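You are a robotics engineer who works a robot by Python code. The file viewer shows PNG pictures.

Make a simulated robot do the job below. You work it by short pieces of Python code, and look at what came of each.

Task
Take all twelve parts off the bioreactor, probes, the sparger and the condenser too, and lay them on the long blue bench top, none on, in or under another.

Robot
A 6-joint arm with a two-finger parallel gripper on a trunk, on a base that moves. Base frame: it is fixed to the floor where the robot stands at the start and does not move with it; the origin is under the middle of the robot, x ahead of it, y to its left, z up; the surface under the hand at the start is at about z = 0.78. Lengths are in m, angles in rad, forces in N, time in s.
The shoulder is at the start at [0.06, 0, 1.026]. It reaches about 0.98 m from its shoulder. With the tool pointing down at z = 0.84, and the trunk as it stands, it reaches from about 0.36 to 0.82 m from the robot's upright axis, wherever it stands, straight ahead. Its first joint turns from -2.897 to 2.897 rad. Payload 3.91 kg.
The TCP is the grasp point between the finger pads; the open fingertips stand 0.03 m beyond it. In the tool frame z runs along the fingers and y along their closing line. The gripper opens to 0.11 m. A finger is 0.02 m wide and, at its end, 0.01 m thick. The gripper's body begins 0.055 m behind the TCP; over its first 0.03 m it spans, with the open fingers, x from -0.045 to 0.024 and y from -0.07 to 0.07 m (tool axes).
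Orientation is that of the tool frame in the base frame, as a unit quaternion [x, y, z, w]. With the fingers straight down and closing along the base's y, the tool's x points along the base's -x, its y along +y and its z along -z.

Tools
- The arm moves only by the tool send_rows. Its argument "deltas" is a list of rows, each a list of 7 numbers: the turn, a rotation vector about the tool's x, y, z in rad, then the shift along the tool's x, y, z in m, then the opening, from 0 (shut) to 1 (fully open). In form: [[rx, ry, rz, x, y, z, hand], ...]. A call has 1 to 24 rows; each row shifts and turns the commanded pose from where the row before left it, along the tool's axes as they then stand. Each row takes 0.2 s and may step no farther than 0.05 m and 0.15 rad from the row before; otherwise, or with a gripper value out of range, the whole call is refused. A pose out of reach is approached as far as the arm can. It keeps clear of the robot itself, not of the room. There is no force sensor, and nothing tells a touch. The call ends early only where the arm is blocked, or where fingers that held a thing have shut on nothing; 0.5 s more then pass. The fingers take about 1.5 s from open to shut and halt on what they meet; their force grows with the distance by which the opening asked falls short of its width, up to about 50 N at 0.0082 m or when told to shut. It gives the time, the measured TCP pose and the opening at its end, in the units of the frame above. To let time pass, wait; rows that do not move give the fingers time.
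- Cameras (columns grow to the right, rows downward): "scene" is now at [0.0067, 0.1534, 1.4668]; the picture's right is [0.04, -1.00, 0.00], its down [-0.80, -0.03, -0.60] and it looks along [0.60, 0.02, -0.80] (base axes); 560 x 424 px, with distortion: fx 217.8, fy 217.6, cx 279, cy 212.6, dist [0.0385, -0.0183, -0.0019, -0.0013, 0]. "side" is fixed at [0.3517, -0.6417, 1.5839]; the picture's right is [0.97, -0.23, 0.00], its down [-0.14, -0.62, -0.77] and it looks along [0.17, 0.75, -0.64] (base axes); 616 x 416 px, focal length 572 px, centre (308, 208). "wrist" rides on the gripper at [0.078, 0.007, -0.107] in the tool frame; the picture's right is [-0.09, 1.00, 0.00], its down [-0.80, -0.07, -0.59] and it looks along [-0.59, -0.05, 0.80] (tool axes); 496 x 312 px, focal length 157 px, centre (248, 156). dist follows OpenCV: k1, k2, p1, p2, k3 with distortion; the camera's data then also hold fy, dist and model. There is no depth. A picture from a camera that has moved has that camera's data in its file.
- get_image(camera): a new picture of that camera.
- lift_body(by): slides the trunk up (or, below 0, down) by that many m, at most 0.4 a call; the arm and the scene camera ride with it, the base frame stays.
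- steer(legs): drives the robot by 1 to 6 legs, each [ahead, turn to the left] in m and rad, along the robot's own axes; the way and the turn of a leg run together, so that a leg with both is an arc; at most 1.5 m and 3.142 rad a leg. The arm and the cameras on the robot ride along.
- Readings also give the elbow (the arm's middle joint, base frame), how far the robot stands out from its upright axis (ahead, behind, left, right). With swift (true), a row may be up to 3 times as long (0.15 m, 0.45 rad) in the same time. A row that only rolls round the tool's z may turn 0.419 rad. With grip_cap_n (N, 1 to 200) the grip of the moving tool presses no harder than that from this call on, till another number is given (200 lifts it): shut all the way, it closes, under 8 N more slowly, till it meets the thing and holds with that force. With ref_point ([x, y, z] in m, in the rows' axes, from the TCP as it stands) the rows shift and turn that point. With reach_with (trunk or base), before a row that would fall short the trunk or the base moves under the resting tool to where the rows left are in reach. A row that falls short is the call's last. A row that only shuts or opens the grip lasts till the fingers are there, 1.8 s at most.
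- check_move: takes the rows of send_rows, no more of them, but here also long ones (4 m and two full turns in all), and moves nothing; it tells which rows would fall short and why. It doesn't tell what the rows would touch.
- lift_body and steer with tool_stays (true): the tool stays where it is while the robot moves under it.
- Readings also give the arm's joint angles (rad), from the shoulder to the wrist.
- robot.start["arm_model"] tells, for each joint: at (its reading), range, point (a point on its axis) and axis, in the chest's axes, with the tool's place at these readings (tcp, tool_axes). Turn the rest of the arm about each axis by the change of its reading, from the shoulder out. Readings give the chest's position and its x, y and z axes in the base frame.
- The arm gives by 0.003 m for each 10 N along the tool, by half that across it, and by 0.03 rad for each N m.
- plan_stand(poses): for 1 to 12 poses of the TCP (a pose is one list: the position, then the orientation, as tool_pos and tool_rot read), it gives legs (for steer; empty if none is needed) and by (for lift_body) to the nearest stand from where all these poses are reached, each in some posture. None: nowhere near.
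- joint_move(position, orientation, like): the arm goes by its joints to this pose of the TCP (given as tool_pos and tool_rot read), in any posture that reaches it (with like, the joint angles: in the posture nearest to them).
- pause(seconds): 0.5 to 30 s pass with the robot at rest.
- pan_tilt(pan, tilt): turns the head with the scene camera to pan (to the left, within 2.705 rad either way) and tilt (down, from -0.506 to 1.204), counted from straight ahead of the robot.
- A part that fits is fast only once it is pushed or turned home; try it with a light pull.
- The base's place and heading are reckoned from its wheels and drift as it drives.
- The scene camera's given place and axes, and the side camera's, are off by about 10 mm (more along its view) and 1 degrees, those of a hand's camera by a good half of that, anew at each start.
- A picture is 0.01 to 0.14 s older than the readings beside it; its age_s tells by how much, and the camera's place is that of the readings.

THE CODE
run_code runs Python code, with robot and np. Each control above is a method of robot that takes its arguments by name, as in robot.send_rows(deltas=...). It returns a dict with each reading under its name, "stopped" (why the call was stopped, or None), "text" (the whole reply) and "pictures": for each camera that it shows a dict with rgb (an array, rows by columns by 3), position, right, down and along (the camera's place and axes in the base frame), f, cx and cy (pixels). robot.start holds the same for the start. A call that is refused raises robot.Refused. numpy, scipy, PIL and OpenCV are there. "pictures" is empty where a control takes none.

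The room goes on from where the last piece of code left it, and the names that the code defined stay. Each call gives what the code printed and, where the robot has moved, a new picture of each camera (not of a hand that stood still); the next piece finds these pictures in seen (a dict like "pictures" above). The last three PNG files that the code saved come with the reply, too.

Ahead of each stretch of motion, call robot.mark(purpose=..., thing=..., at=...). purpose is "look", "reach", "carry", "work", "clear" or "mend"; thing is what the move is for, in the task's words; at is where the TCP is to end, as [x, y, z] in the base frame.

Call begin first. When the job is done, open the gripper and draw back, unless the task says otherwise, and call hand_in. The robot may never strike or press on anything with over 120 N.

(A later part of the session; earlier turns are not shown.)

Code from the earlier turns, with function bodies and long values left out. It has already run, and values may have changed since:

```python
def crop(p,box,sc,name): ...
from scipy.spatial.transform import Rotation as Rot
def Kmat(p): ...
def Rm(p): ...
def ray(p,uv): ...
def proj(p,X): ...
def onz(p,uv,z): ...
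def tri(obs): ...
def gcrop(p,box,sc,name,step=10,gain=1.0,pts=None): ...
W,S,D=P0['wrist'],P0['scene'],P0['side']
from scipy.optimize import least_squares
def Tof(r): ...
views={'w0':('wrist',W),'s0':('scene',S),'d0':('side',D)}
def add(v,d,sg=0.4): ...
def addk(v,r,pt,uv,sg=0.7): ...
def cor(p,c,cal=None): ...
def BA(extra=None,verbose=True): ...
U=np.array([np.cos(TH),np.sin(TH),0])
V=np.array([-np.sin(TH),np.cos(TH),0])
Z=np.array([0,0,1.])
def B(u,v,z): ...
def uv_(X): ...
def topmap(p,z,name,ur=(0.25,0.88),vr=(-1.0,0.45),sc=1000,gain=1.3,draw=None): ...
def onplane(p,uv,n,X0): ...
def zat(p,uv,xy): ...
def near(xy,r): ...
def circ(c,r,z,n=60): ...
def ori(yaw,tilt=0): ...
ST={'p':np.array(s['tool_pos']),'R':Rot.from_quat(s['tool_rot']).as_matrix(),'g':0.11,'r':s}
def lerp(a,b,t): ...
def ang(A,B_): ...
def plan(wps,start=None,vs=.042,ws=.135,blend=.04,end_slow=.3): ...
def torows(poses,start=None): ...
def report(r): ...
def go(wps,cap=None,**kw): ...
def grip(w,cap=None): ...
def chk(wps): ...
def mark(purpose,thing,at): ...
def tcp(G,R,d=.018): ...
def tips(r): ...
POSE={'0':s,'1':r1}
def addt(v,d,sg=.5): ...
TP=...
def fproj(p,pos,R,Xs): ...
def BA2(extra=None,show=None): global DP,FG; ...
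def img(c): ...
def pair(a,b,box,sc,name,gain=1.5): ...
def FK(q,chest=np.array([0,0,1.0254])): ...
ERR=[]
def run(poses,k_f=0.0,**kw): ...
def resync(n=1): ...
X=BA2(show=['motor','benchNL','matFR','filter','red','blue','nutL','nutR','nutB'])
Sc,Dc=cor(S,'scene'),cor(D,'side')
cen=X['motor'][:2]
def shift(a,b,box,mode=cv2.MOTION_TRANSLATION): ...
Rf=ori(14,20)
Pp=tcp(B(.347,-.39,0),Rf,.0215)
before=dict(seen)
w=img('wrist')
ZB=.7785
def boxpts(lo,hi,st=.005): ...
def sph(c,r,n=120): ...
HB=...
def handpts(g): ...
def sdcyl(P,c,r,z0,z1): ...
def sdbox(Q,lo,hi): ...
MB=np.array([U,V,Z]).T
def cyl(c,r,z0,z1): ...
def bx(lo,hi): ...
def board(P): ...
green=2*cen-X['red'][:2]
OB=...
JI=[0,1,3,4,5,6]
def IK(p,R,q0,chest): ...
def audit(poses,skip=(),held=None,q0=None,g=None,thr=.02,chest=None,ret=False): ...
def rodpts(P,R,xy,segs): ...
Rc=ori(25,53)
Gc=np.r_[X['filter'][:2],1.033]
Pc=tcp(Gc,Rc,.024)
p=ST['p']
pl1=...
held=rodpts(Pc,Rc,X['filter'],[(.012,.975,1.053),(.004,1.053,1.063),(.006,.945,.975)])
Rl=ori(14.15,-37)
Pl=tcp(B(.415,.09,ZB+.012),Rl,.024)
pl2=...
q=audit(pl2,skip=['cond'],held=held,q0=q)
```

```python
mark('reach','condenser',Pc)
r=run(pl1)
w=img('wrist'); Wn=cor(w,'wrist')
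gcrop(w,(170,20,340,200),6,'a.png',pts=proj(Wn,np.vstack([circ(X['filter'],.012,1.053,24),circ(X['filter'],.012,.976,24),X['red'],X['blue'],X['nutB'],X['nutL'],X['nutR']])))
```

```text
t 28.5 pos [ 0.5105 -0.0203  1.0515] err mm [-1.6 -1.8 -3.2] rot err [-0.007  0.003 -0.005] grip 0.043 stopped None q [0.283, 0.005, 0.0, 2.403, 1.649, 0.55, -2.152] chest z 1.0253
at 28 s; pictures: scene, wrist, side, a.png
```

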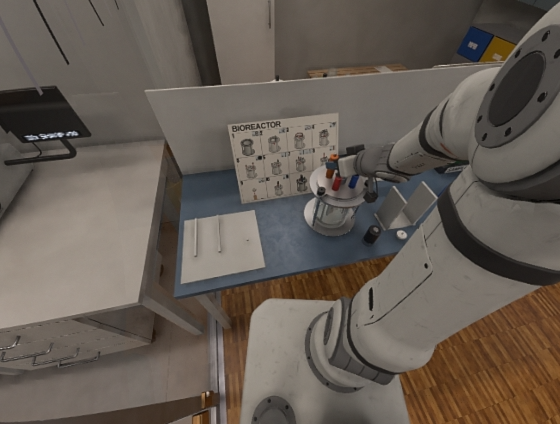

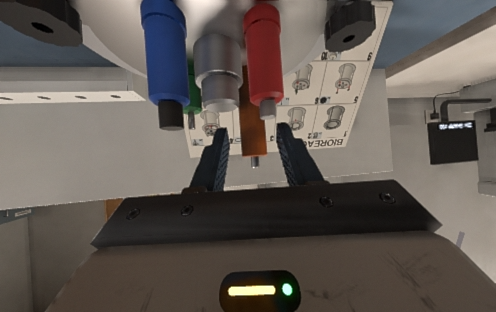

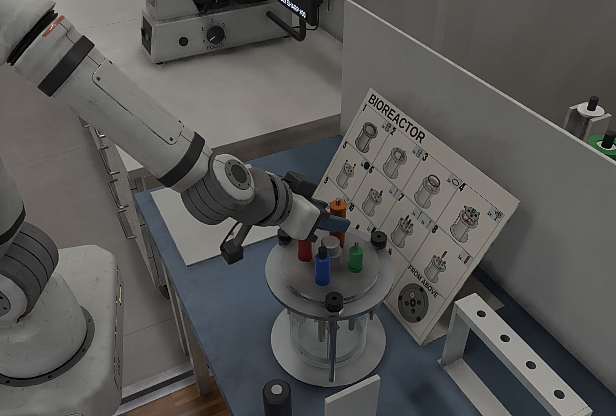

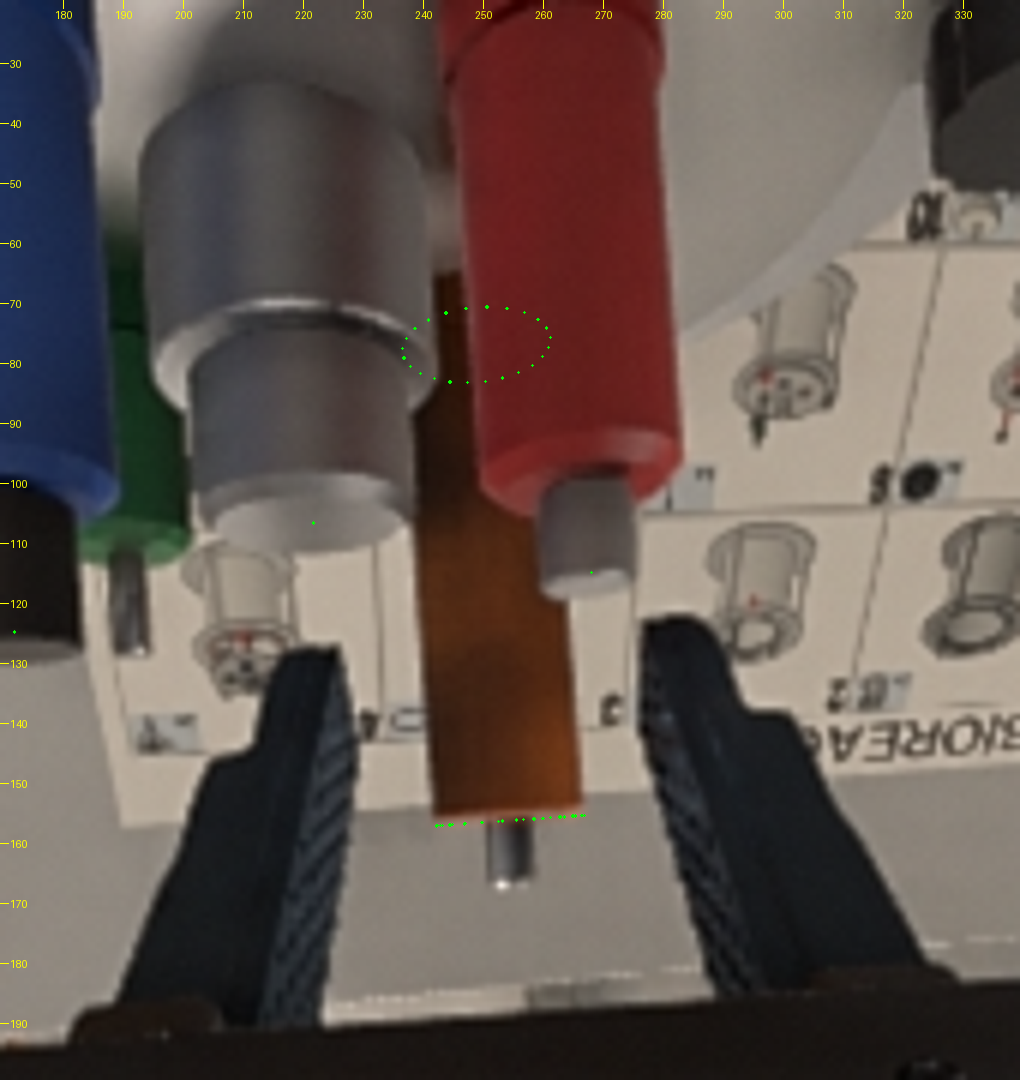

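```python
resync(1)
go([(Pc,Rc,.036)],vs=.012)
grip(0,cap=30); grasp_c=Tof(ST['r'])
b={c:img(c) for c in('side','wrist')}
mark('work','condenser',ST['p']+[0,0,.012])
go([(ST['p']+[0,0,.012],None,None)],vs=.007)
pair(b['side'],img('side'),(260,180,400,395),5,'a.png')
pair(b['wrist'],img('wrist'),(190,20,310,190),5,'b.png',1.4)
```

```text
t 29.4 pos [ 0.5226 -0.0131  1.0486] err mm [1.8 1.3 1.2] rot err [ 0.003 -0.001  0.006] grip 0.0356 stopped None q [0.26, 0.035, 0.0, 2.382, 1.684, 0.548, -2.171] chest z 1.0253
t 30.3 pos [ 0.5235 -0.0136  1.0485] err mm [2.7 0.8 1.1] rot err [ 0.002 -0.001  0.004] grip 0.0239 stopped None q [0.26, 0.037, 0.0, 2.381, 1.688, 0.545, -2.175] chest z 1.0253
t 31.6 pos [ 0.5232 -0.0123  1.0599] err mm [2.4 2.1 0.5] rot err [-0.005  0.002  0.001] grip 0.0238 stopped None q [0.255, 0.012, 0.0, 2.365, 1.618, 0.534, -2.093] chest z 1.0253
at 32 s; pictures: scene, wrist, side, a.png, b.png
```

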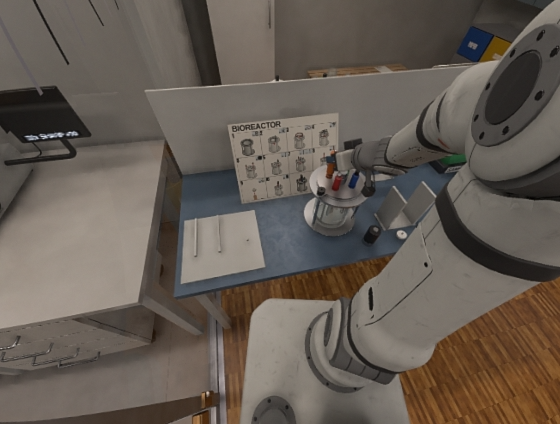

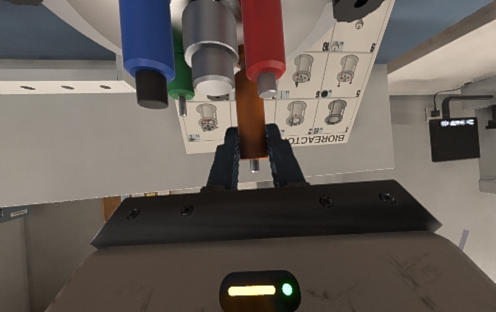

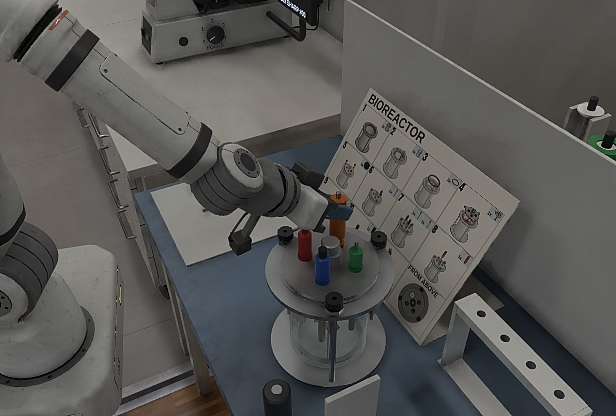

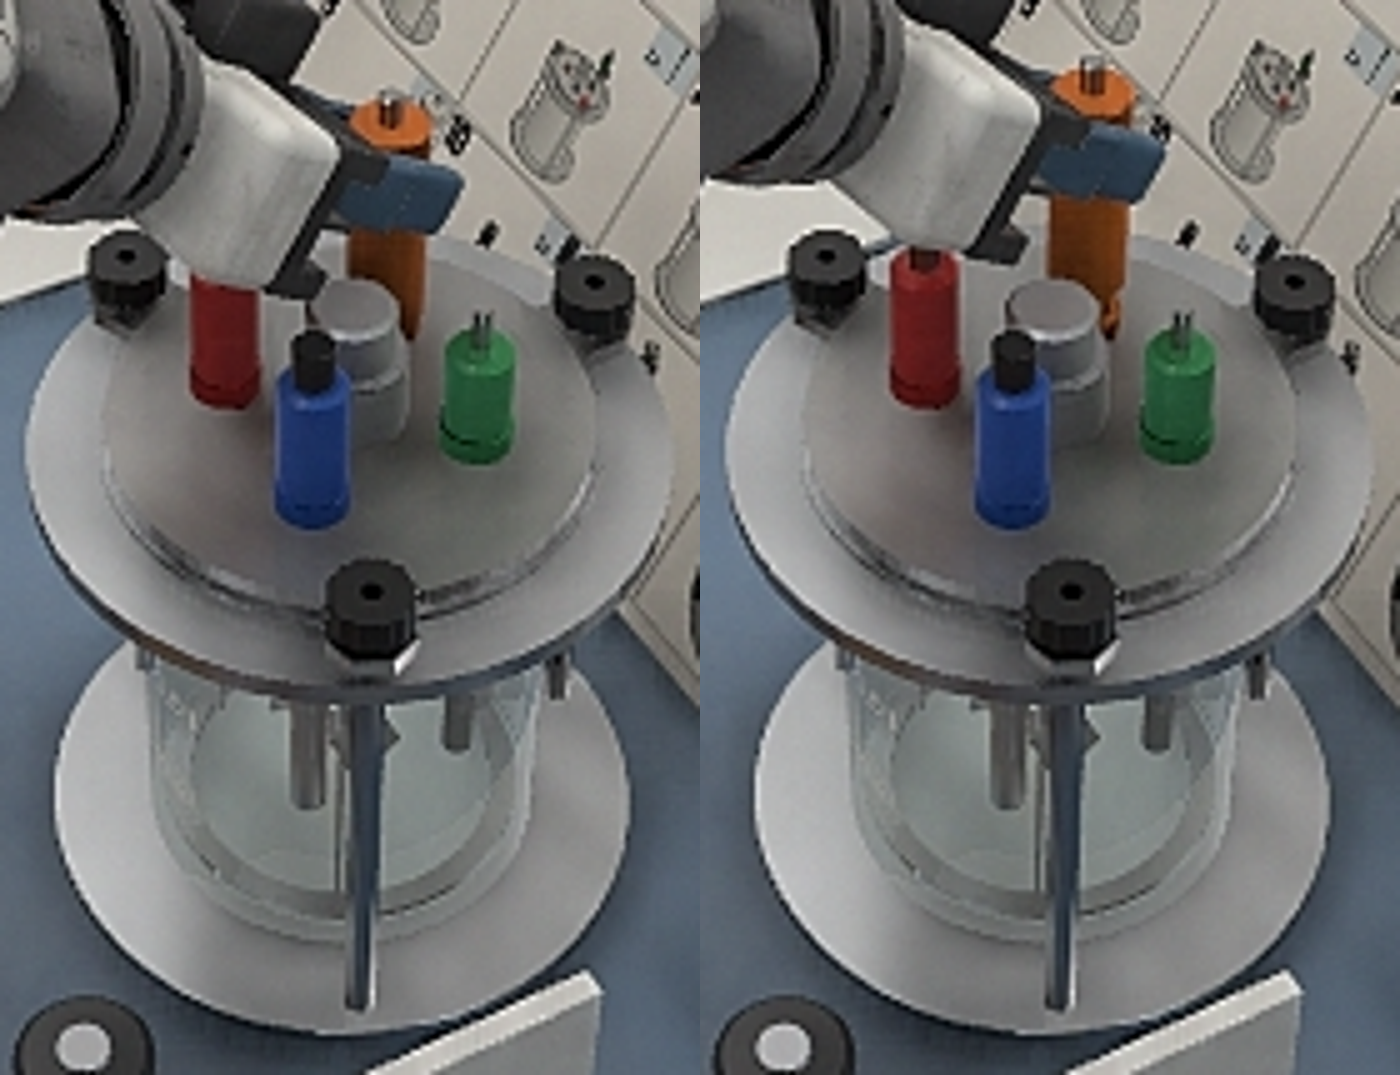

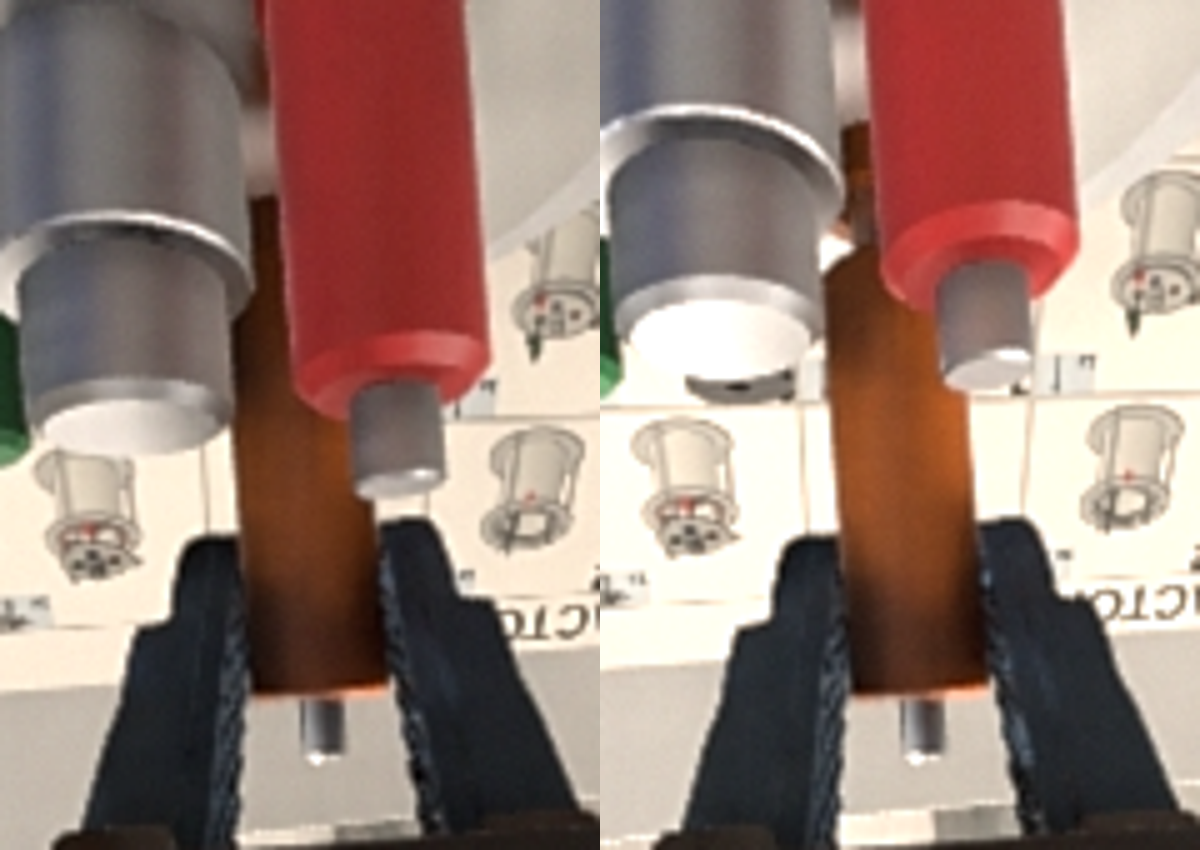

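```python
def resync(n=1,k=.6):
    e=np.mean(ERR[-n:],0)*k; ST['p']=ST['p']+e[:3]; ST['R']=Rot.from_rotvec(e[3:]).as_matrix()@ST['R']
resync(3,.8)
mark('carry','condenser',Pl)
go([(ST['p']+[0,0,.075],None,None)],vs=.025)
gcrop(img('side'),(280,130,400,290),7,'a.png',gain=1.6)
gcrop(img('wrist'),(190,0,310,190),6,'b.png',gain=1.3)
```

```text
t 33.0 pos [ 0.5216 -0.0119  1.1374] err mm [-1.   1.4  2.2] rot err [ 0.003 -0.001 -0.001] grip 0.0238 stopped None q [0.258, -0.113, 0.0, 2.253, 1.243, 0.576, -1.651] chest z 1.0253
at 33 s; pictures: scene, wrist, side, a.png, b.png
```

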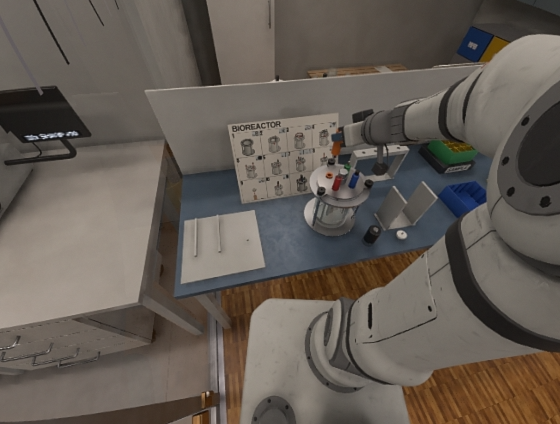

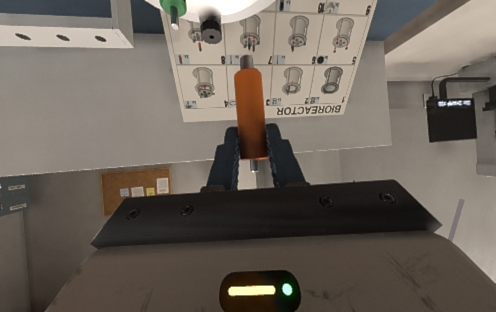

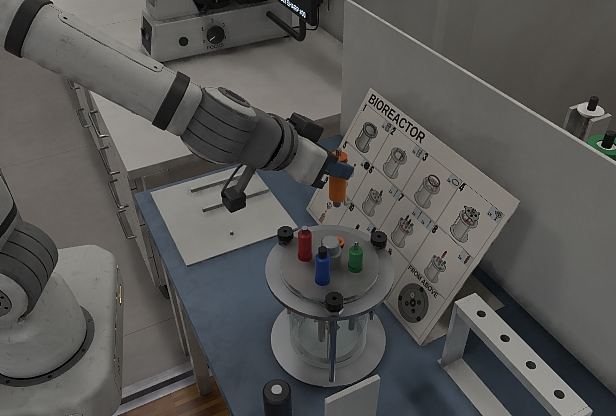

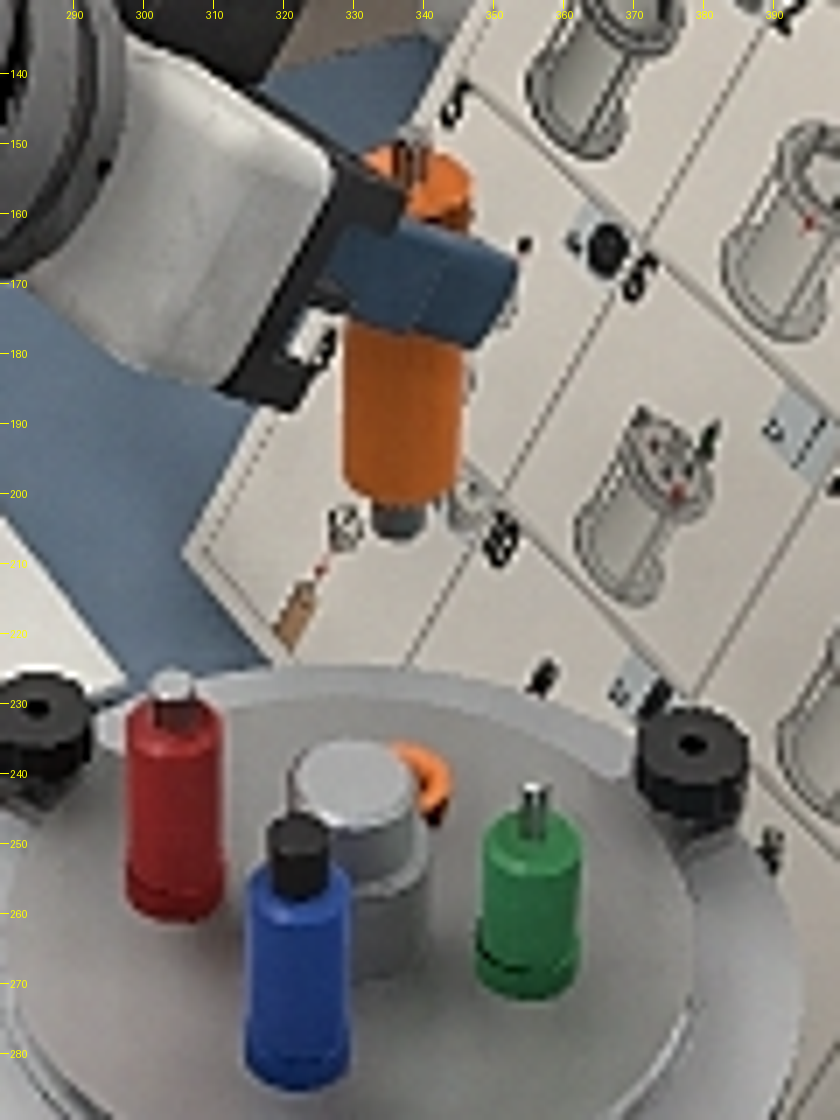

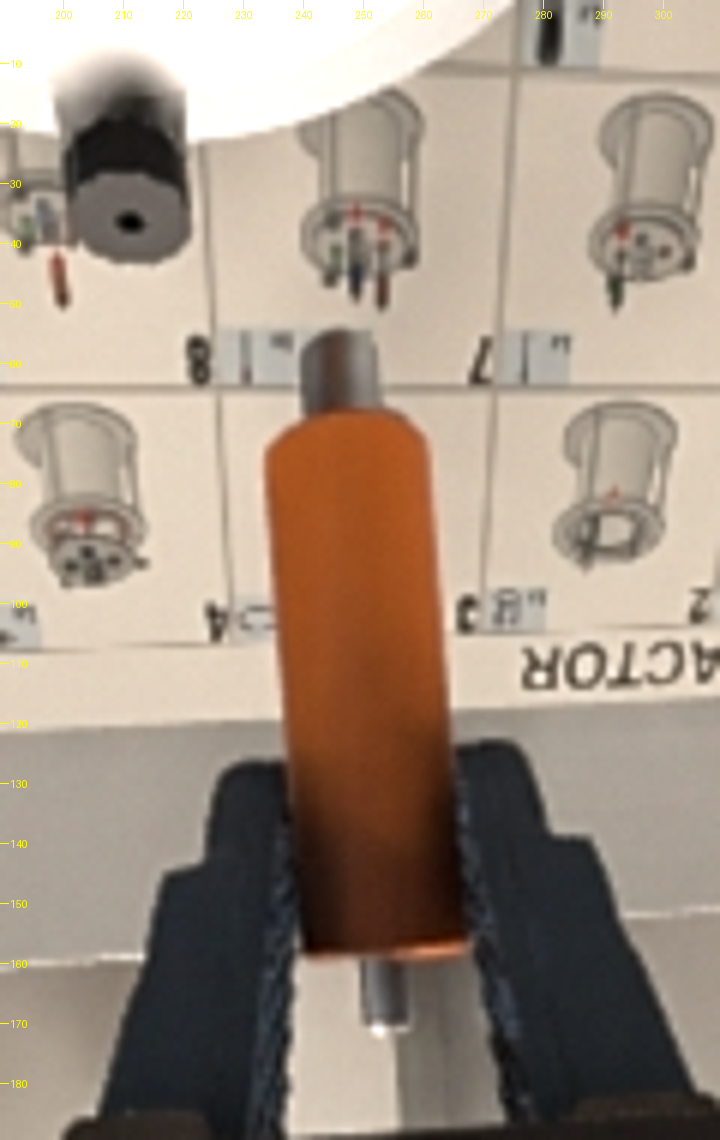

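```python
held=rodpts(*grasp_c,X['filter'],[(.012,.975,1.053),(.004,1.053,1.063),(.006,.958,.975)])
del OB['cond']
Pl=tcp(B(.398,.088,0),Rl,.024); Pl[2]=ZB+.030
pl2=plan([(B(.47,.04,1.10),ori(20,15),None,.08),(Pl+[0,0,.08],Rl,None,.04),(Pl+[0,0,.007],None,None)],ws=.10)
q=audit(pl2,held=held,g=.024)
mark('carry','condenser',Pl)
run(pl2); print(FK(ST['r']['joint angles'])[0]-ST['p'])
gcrop(img('side'),(160,190,300,310),7,'a.png',gain=1.6)
```

```text
20 rows; clear: [(('fing', 'bench'), (6.5), 19), (('held', 'bench'), (8.9), 19), (('fing', 'mat'), (9.1), 19)]
  ik err 0.0000 qmin [-0.46 -0.16  0.    1.97  0.    0.49 -1.65] qmax [0.26 0.73 0.   2.25 1.24 1.19 0.12] maxstep [0.1  0.1  0.   0.03 0.28 0.08 0.33]
t 37.4 pos [0.3806 0.1905 0.8165] err mm [2.2 4.3 1. ] rot err [ 0.007 -0.003  0.   ] grip 0.0238 stopped None q [-0.463, 0.735, 0.0, 1.958, 0.15, 1.082, 0.099] chest z 1.0253
[0.0017 0.0039 0.0001]
at 37 s; pictures: scene, wrist, side, a.png
```

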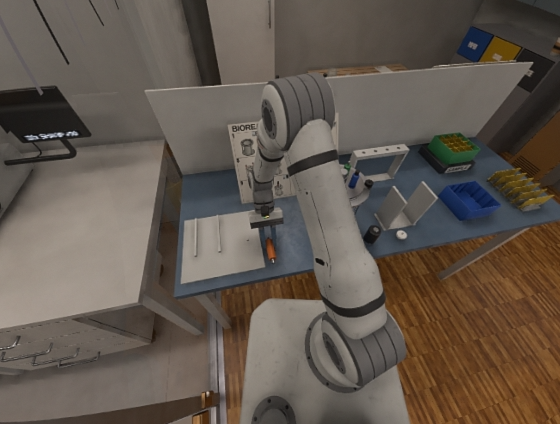

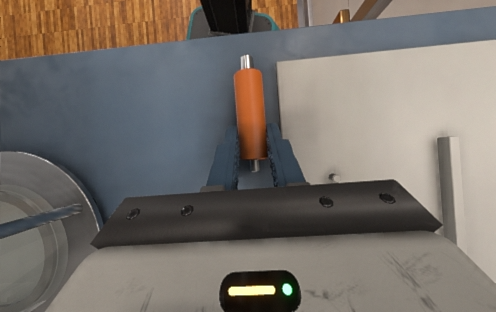

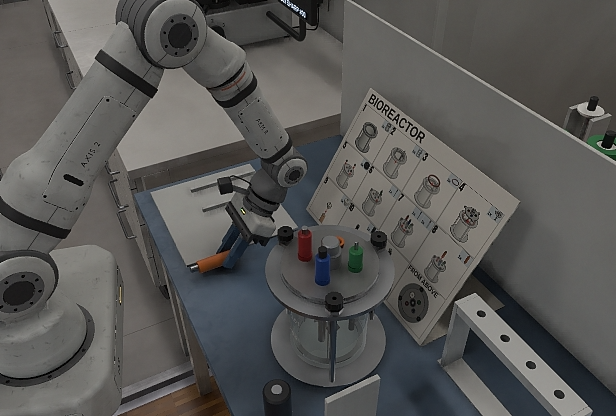

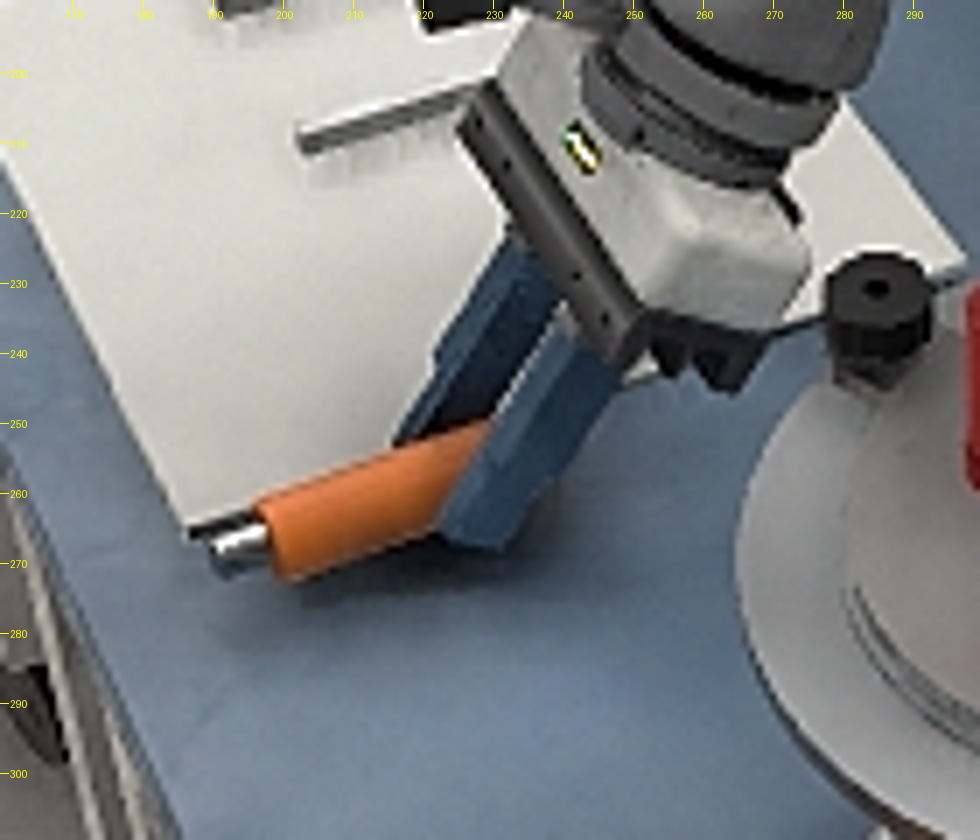

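```python
POSE['3']=ST['r']; views['w3']=('wrist',seen['wrist']); views['d3']=('side',seen['side'])
addt('d3',{'sc1':(227.8,207),'sc2':(231.8,213),'sc3':(241.8,228.8),'sc4':(245.8,235)})
tp,tR=Tof(ST['r']); print([proj(Dc,tp+tR@TP[k])[0].round(1) for k in('sc1','sc2','sc3','sc4')])
def est():
    r=ST['r']; return .5*np.array(r['tool_pos'])+.5*(FK(r['joint angles'],np.array([0,0,r['chest position'][2]]))[0]+[.0004,.0002,0])
def resync(kp=1.,kr=.5):
    ST['p']=ST['p']+kp*(est()-ST['p']); ST['R']=Rot.from_rotvec(kr*ERR[-1][3:]).as_matrix()@ST['R']
resync()
go([(Pl,Rl,None)],vs=.006); print(est()-Pl)
b={c:img(c) for c in('side','wrist')}
mark('clear','condenser',ST['p']+[0,0,.06])
run([(ST['p'],ST['R'],g) for g in(.0235,.028,.034)])
pair(b['wrist'],img('wrist'),(190,20,310,190),5,'b.png',1.3)
```

```text
[array([229.1, 206.2]), array([233. , 212.2]), array([242.3, 226.8]), array([246.8, 233.6])]
t 39.0 pos [0.3786 0.1846 0.8095] err mm [ 0.2 -1.6  1. ] rot err [ 0.001 -0.004  0.002] grip 0.0238 stopped None q [-0.456, 0.742, 0.0, 1.97, 0.141, 1.066, 0.099] chest z 1.0254
[ 0.     -0.0017  0.0013]
t 40.3 pos [0.378  0.1822 0.8106] err mm [-0.4 -4.   2.1] rot err [-0.002  0.006  0.001] grip 0.0336 stopped None q [-0.454, 0.747, 0.0, 1.965, 0.141, 1.075, 0.098] chest z 1.0253
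at 40 s; pictures: scene, wrist, side, b.png
```

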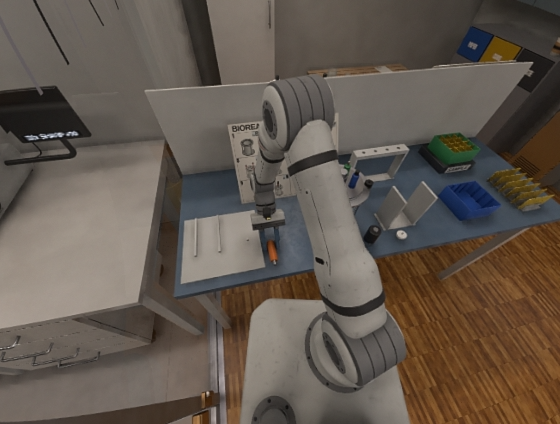

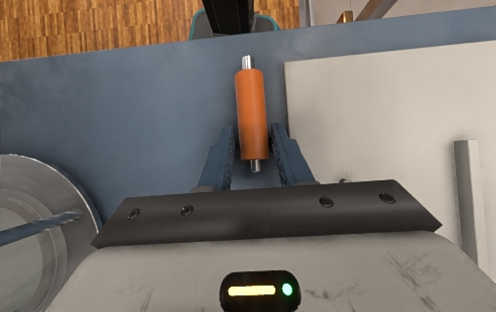

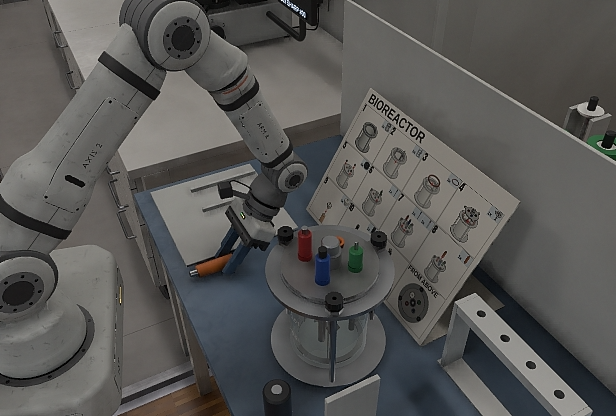

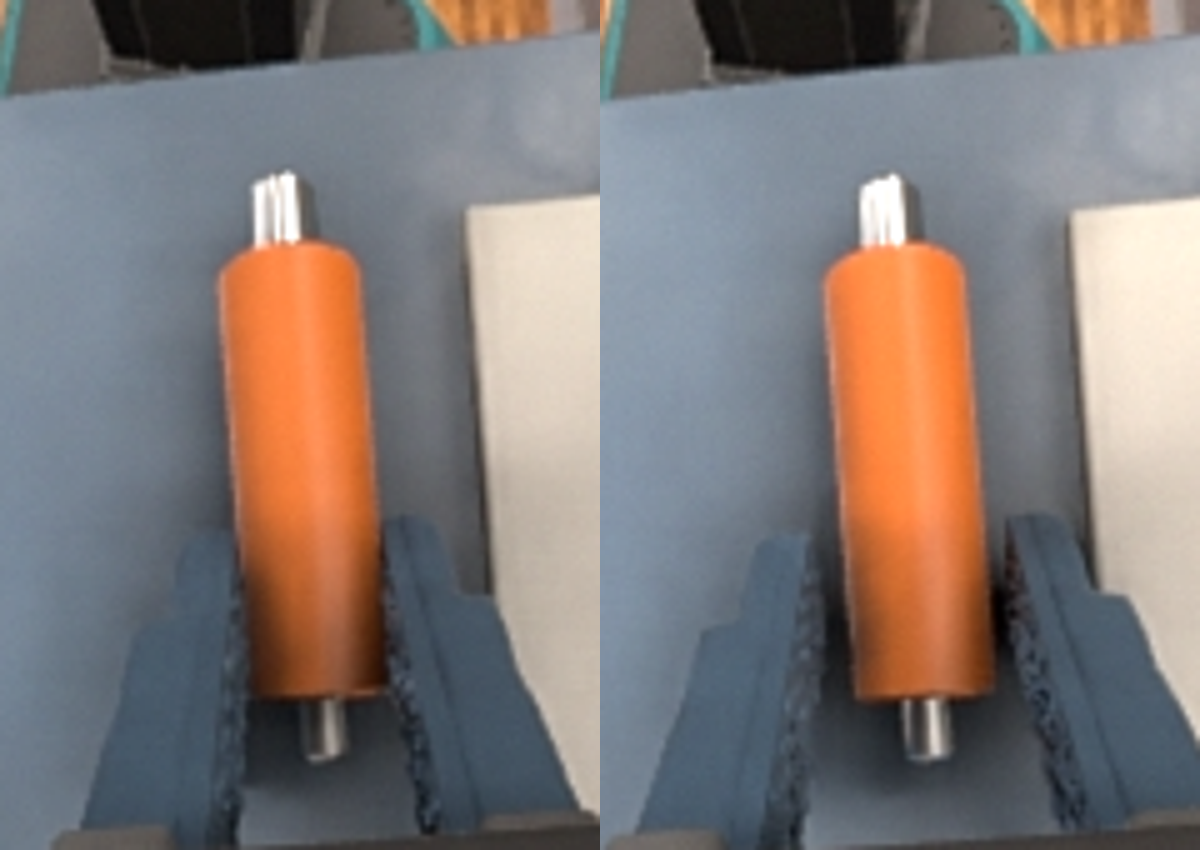

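```python
ZB=.7798; OB['bench']=bx((.292,-1.2,.74),(.845,.408,ZB)); OB['condL']=bx((.324,.073,.77),(.43,.098,.804))
add('w3',dict(matNR=(276.6,61.3)),1.)
X=BA2(extra=lambda X:[(X['benchNL'][2]-ZB)/.0007],show=['motor','benchNL','matFR','red','blue','nutL','nutR','nutB'])
Sc,Dc=cor(S,'scene'),cor(D,'side'); cen=X['motor'][:2]; green=2*cen-X['red'][:2]
print('blue tip',zat(Dc,(321,341.5),near(X['blue'],.005)),'green tip',zat(Dc,(350.8,330),near(green,.004)),'port',zat(Dc,(322,281.5),near(X['blue'],.01)),'green head top',zat(Dc,(355.7,249.5),green))
for v in(.075,.033,-.009):
    R=ori(14.15+15,-37); P=tcp(B(.512,v,0),R,.025); P[2]=ZB+.0305
    audit([(P,R,.032)],thr=.04)
for yaw in(-35,-25,10):
    R=ori(yaw,53);P=tcp(np.r_[X['red'][:2],1.002],R,.025)
    pl=plan([(ST['p']+[0,0,.05],None,None,.02),(B(.41,.04,1.08),ori(yaw/2,20),.036,.08),(P-.045*R[:,2]+[0,0,.015],R,None,.03),(P,None,None)])
    q=audit(pl); audit(plan([(P+[0,0,.18],None,None)],start=(P,R,.021)),skip=['red'],q0=q)
```

```text
cost 39.21064141824492 293
{'wrist': array([-0.003 , -0.0022,  0.0107, -0.0125,  0.0065,  0.0074]), 'scene': array([ 0.0003,  0.0081, -0.0144,  0.0058,  0.02  , -0.002 ]), 'side': array([-0.0032, -0.0016, -0.0082,  0.002 , -0.0037,  0.0096])}
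{'led': array([ 0.025 ,  0.0061, -0.0867]), 'sc1': array([ 0.0236,  0.0454, -0.0627]), 'sc2': array([ 0.0235,  0.0249, -0.0628]), 'sc3': array([ 0.0242, -0.0251, -0.0629]), 'sc4': array([ 0.0239, -0.0456, -0.0628])} [0.0098 0.0011 0.0082 0.0311] {'0': array([ 0.0002, -0.0002, -0.0002,  0.0005,  0.0001,  0.0009]), '1': array([-0.0002,  0.0004,  0.0003,  0.0003,  0.0011, -0.0005]), '2': array([ 0.0002, -0.    ,  0.0003,  0.0013, -0.0005, -0.0012]), '3': array([-0.0001, -0.0002, -0.0005,  0.0003, -0.0008,  0.0001])}
benchNL [0.1859 0.4673 0.7799] [0.0016 0.002  0.0007] [0.2945 0.4077]
blue [ 0.4966 -0.0745  1.0319] [0.0008 0.0007 0.0015] [ 0.4634 -0.1936]
matFR [0.5295 0.2564 0.7849] [0.0012 0.0014 0.0012] [0.5761 0.1192]
motor [ 0.5177 -0.0403  1.0758] [0.0008 0.0008 0.0014] [ 0.4922 -0.1656]
nutB [ 0.6032 -0.019   0.9843] [0.0011 0.0012 0.0014] [ 0.5803 -0.1659]
nutL [0.462  0.0284 0.9843] [0.0007 0.0008 0.0014] [ 0.4549 -0.0854]
nutR [ 0.5008 -0.1268  0.9842] [0.0009 0.0008 0.0014] [ 0.4546 -0.2453]
red [ 0.4829 -0.0203  1.0283] [0.0007 0.0008 0.0014] [ 0.4633 -0.1377]
[('w0', (-1, 1, 0), array([ 0.5, -2.5])), ('w1', (1, 1, 0), array([-1.1, -0.1])), ('w3', 'matNR', array([-0.3,  1.7]))]
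blue tip (np.float64(0.8273767394041353), np.float64(0.00025611759947685774), np.float64(0.0016831718353711644)) green tip (np.float64(0.8217154100199798), np.float64(0.0004890074060934442), np.float64(0.0017243809712320123)) port (np.float64(0.9747823252164323), np.float64(0.0005640063210894217), np.float64(0.0014809028545290793)) green head top (np.float64(1.0040835888125645), np.float64(0.0002723410645155955), np.float64(0.0014940389961771478))
1 rows; clear: [(('fing', 'bench'), (0.0), 0), (('body', 'board'), (12.8), 0), (('fing', 'mat'), (14.5), 0), (('wrist', 'board'), (17.6), 0)]
  ik err 0.0000 qmin [-0.46  0.75  0.    1.55 -0.03  1.08 -0.03] qmax [-0.45  0.92  0.    1.96  0.14  1.32  0.1 ] maxstep [0.   0.17 0.   0.41 0.17 0.25 0.13]
1 rows; clear: [(('fing', 'bench'), (0.0), 0), (('body', 'board'), (12.8), 0), (('wrist', 'board'), (17.6), 0)]
  ik err 0.0000 qmin [-0.45  0.75  0.    1.58 -0.08  1.08 -0.08] qmax [-0.39  0.9   0.    1.96  0.14  1.3   0.1 ] maxstep [0.07 0.16 0.   0.38 0.22 0.23 0.17]
1 rows; clear: [(('fing', 'bench'), (0.0), 0), (('body', 'board'), (12.8), 0), (('wrist', 'board'), (17.6), 0), (('body', 'reactor'), (21.3), 0), (('fing', 'reactor'), (28.6), 0)]
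  ik err 0.0000 qmin [-0.45  0.75  0.    1.6  -0.12  1.08 -0.12] qmax [-0.32  0.89  0.    1.96  0.14  1.29  0.1 ] maxstep [0.14 0.15 0.   0.37 0.26 0.21 0.22]
18 rows; clear: [(('fing', 'condL'), (3.0), 0), (('fing', 'red'), (7.8), 17), (('fing', 'mat'), (10.8), 0), (('fing', 'bench'), (14.3), 0), (('fing', 'boss2'), (19.9), 17)]
  ik err 0.0000 qmin [-0.52 -0.2   0.    1.96 -1.67  0.69  0.1 ] qmax [-0.3   0.75  0.    2.53  0.14  1.14  2.36] maxstep [0.07 0.12 0.   0.06 0.24 0.06 0.25]
7 rows; clear: [(('fing', 'boss2'), (20.0), 0)]
  ik err 0.0000 qmin [-0.3  -0.28  0.    2.22 -1.67  0.68  1.5 ] qmax [-0.3   0.02  0.    2.52 -1.03  0.83  2.36] maxstep [0.   0.07 0.   0.06 0.15 0.04 0.2 ]
17 rows; clear: [(('fing', 'condL'), (3.0), 0), (('fing', 'red'), (7.8), 16), (('fing', 'mat'), (11.3), 0), (('fing', 'bench'), (14.8), 0), (('fing', 'blue'), (18.6), 16), (('fing', 'boss2'), (19.8), 16), (('fing', 'nutL'), (19.9), 16)]
  ik err 0.0000 qmin [-0.5  -0.25  0.    1.96 -1.94  0.55  0.1 ] qmax [-0.22  0.75  0.    2.59  0.14  1.14  2.43] maxstep [0.08 0.13 0.   0.07 0.37 0.06 0.36]
7 rows; clear: [(('fing', 'boss2'), (19.9), 0)]
  ik err 0.0000 qmin [-0.22 -0.34  0.    2.27 -1.94  0.51  1.29] qmax [-0.22 -0.03  0.    2.58 -0.96  0.64  2.43] maxstep [0.   0.08 0.   0.07 0.24 0.04 0.27]
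16 rows; clear: [(('fing', 'condL'), (3.0), 0), (('fing', 'boss2'), (6.7), 15), (('fing', 'red'), (8.0), 15), (('fing', 'boss'), (9.7), 15), (('fing', 'mat'), (11.5), 0), (('fing', 'blue'), (12.5), 15), (('fing', 'nutL'), (13.6), 15), (('fing', 'bench'), (15.0), 0)]
  ik err 0.0000 qmin [-0.46 -0.34  0.    1.96 -0.19  0.21 -2.61] qmax [0.25 0.75 0.   2.64 2.32 1.14 0.41] maxstep [0.2  0.13 0.   0.08 1.2  0.19 1.36]
7 rows; clear: [(('fing', 'boss2'), (12.1), 0), (('fing', 'boss'), (19.0), 0), (('fing', 'blue'), (19.5), 0)]
  ik err 0.0000 qmin [ 0.21 -0.38  0.    2.3   0.77  0.31 -2.61] qmax [ 0.21 -0.07  0.    2.62  2.32  0.45 -0.95] maxstep [0.   0.08 0.   0.07 0.41 0.05 0.43]
at 40 s; pictures: none, as the robot has not moved
```

```python
resync(.6,.3)
Rr=ori(-35,52); Pr=tcp(np.r_[X['red'][:2],.999],Rr,.0255)
pl=plan([(ST['p']+[0,0,.05],None,.038,.02),(B(.42,.03,1.09),ori(-20,20),.038,.08),(Pr-.025*Rr[:,2]+[0,0,.03],Rr,None,.02),(Pr-.012*Rr[:,2],None,None)])
audit(pl)
mark('reach','red probe',Pr)
run(pl); print(est()-ST['p'])
w=img('wrist'); Wn=cor(w,'wrist')
gcrop(w,(170,20,340,200),6,'a.png',gain=1.3,pts=proj(Wn,np.vstack([circ(X['red'],.0105,1.015,24),circ(X['red'],.0105,.975,24),X['red'],X['blue'],X['nutB'],X['nutL'],X['nutR'],np.r_[green,1.0205]])))
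```

```text
17 rows; clear: [(('fing', 'condL'), (5.5), 0), (('fing', 'red'), (8.8), 16), (('fing', 'mat'), (12.8), 0), (('fing', 'bench'), (15.9), 0)]
  ik err 0.0000 qmin [-0.48 -0.18  0.    1.96 -1.6   0.69  0.1 ] qmax [-0.32  0.75  0.    2.53  0.14  1.15  2.3 ] maxstep [0.04 0.12 0.   0.06 0.27 0.05 0.27]
t 44.2 pos [ 0.4559 -0.0036  1.0221] err mm [-2.8 -0.3  0. ] rot err [ 0.002 -0.003  0.002] grip 0.038 stopped None q [-0.325, -0.017, 0.0, 2.534, -1.606, 0.686, 2.311] chest z 1.0253
[-0.0024 -0.      0.    ]
at 44 s; pictures: scene, wrist, side, a.png
```

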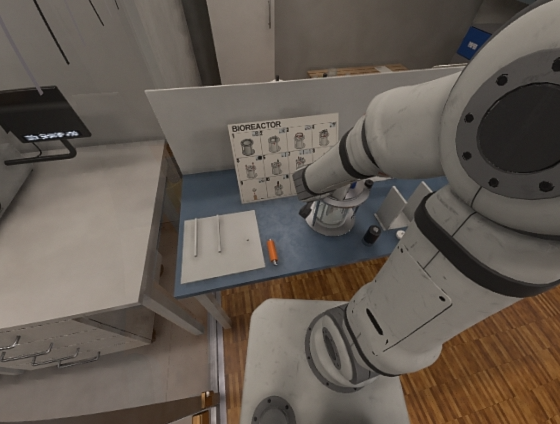

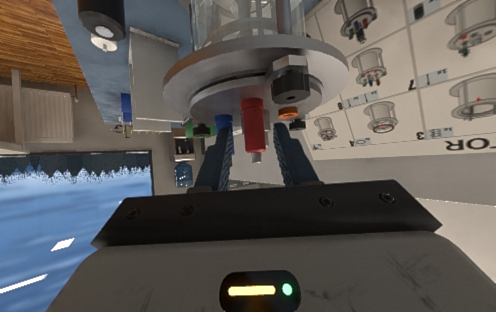

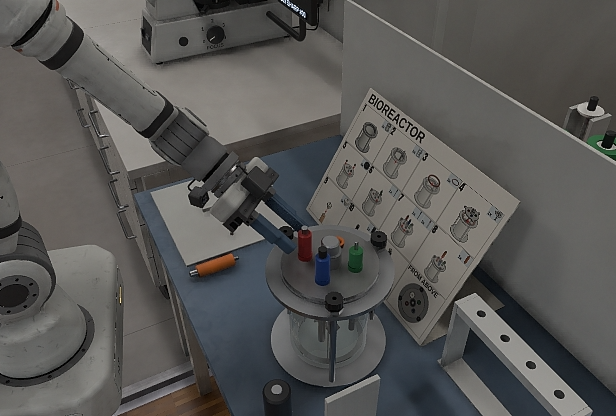

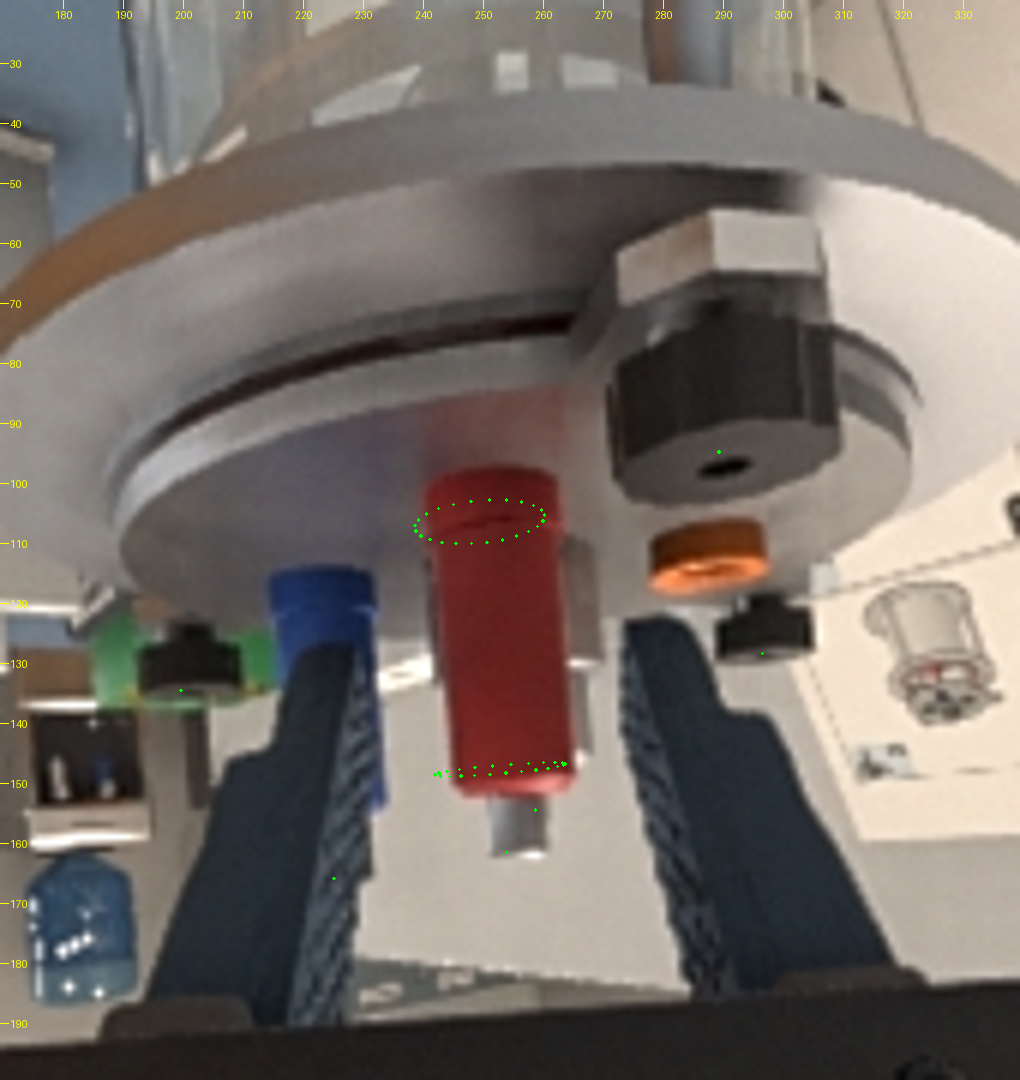

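```python
POSE['4']=ST['r']; views['w4']=('wrist',seen['wrist'])
add('w4',dict(red=(255.9,161.8),nutL=(290,97.2),nutR=(201,135),nutB=(297,128.3)),.7)
def lateral(w,uv,Xp):
    tp,tR=Tof(ST['r']); h=np.cross(tR[:,1],Z); h/=np.linalg.norm(h)
    return onplane(cor(w,'wrist'),uv,h,Xp)
Xr=lateral(seen['wrist'],(253.6,132),X['red']); print(Xr-X['red'])
ST['p']=Tof(ST['r'])[0]
Pr=tcp(np.r_[Xr[:2],.999],Rr,.0255)
go([(Pr,Rr,.033)],vs=.012)
grip(0,cap=30); grasp_r=(est(),Tof(ST['r'])[1])
b={c:img(c) for c in('side','wrist')}
mark('work','red probe',ST['p']+[0,0,.012])
go([(ST['p']+[0,0,.012],None,None)],vs=.007)
pair(b['side'],img('side'),(260,180,400,395),5,'a.png')
pair(b['wrist'],img('wrist'),(190,20,310,190),5,'b.png',1.4)
```

```text
[ 0.0012  0.0017 -0.0285]
t 45.3 pos [ 0.4674 -0.0085  1.0139] err mm [-0.2 -1.4 -0.8] rot err [-0.001 -0.003 -0.002] grip 0.0334 stopped None q [-0.297, 0.026, 0.0, 2.52, -1.669, 0.672, 2.361] chest z 1.0253
t 46.4 pos [ 0.4678 -0.0084  1.0136] err mm [ 0.2 -1.3 -1.1] rot err [-0.001 -0.003 -0.002] grip 0.0195 stopped None q [-0.297, 0.028, 0.0, 2.519, -1.667, 0.674, 2.361] chest z 1.0253
t 47.6 pos [ 0.469  -0.0078  1.0273] err mm [ 1.4 -0.7  0.6] rot err [-0.001  0.     0.   ] grip 0.0191 stopped None q [-0.298, -0.009, 0.0, 2.503, -1.593, 0.67, 2.269] chest z 1.0253
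at 48 s; pictures: scene, wrist, side, a.png, b.png
```

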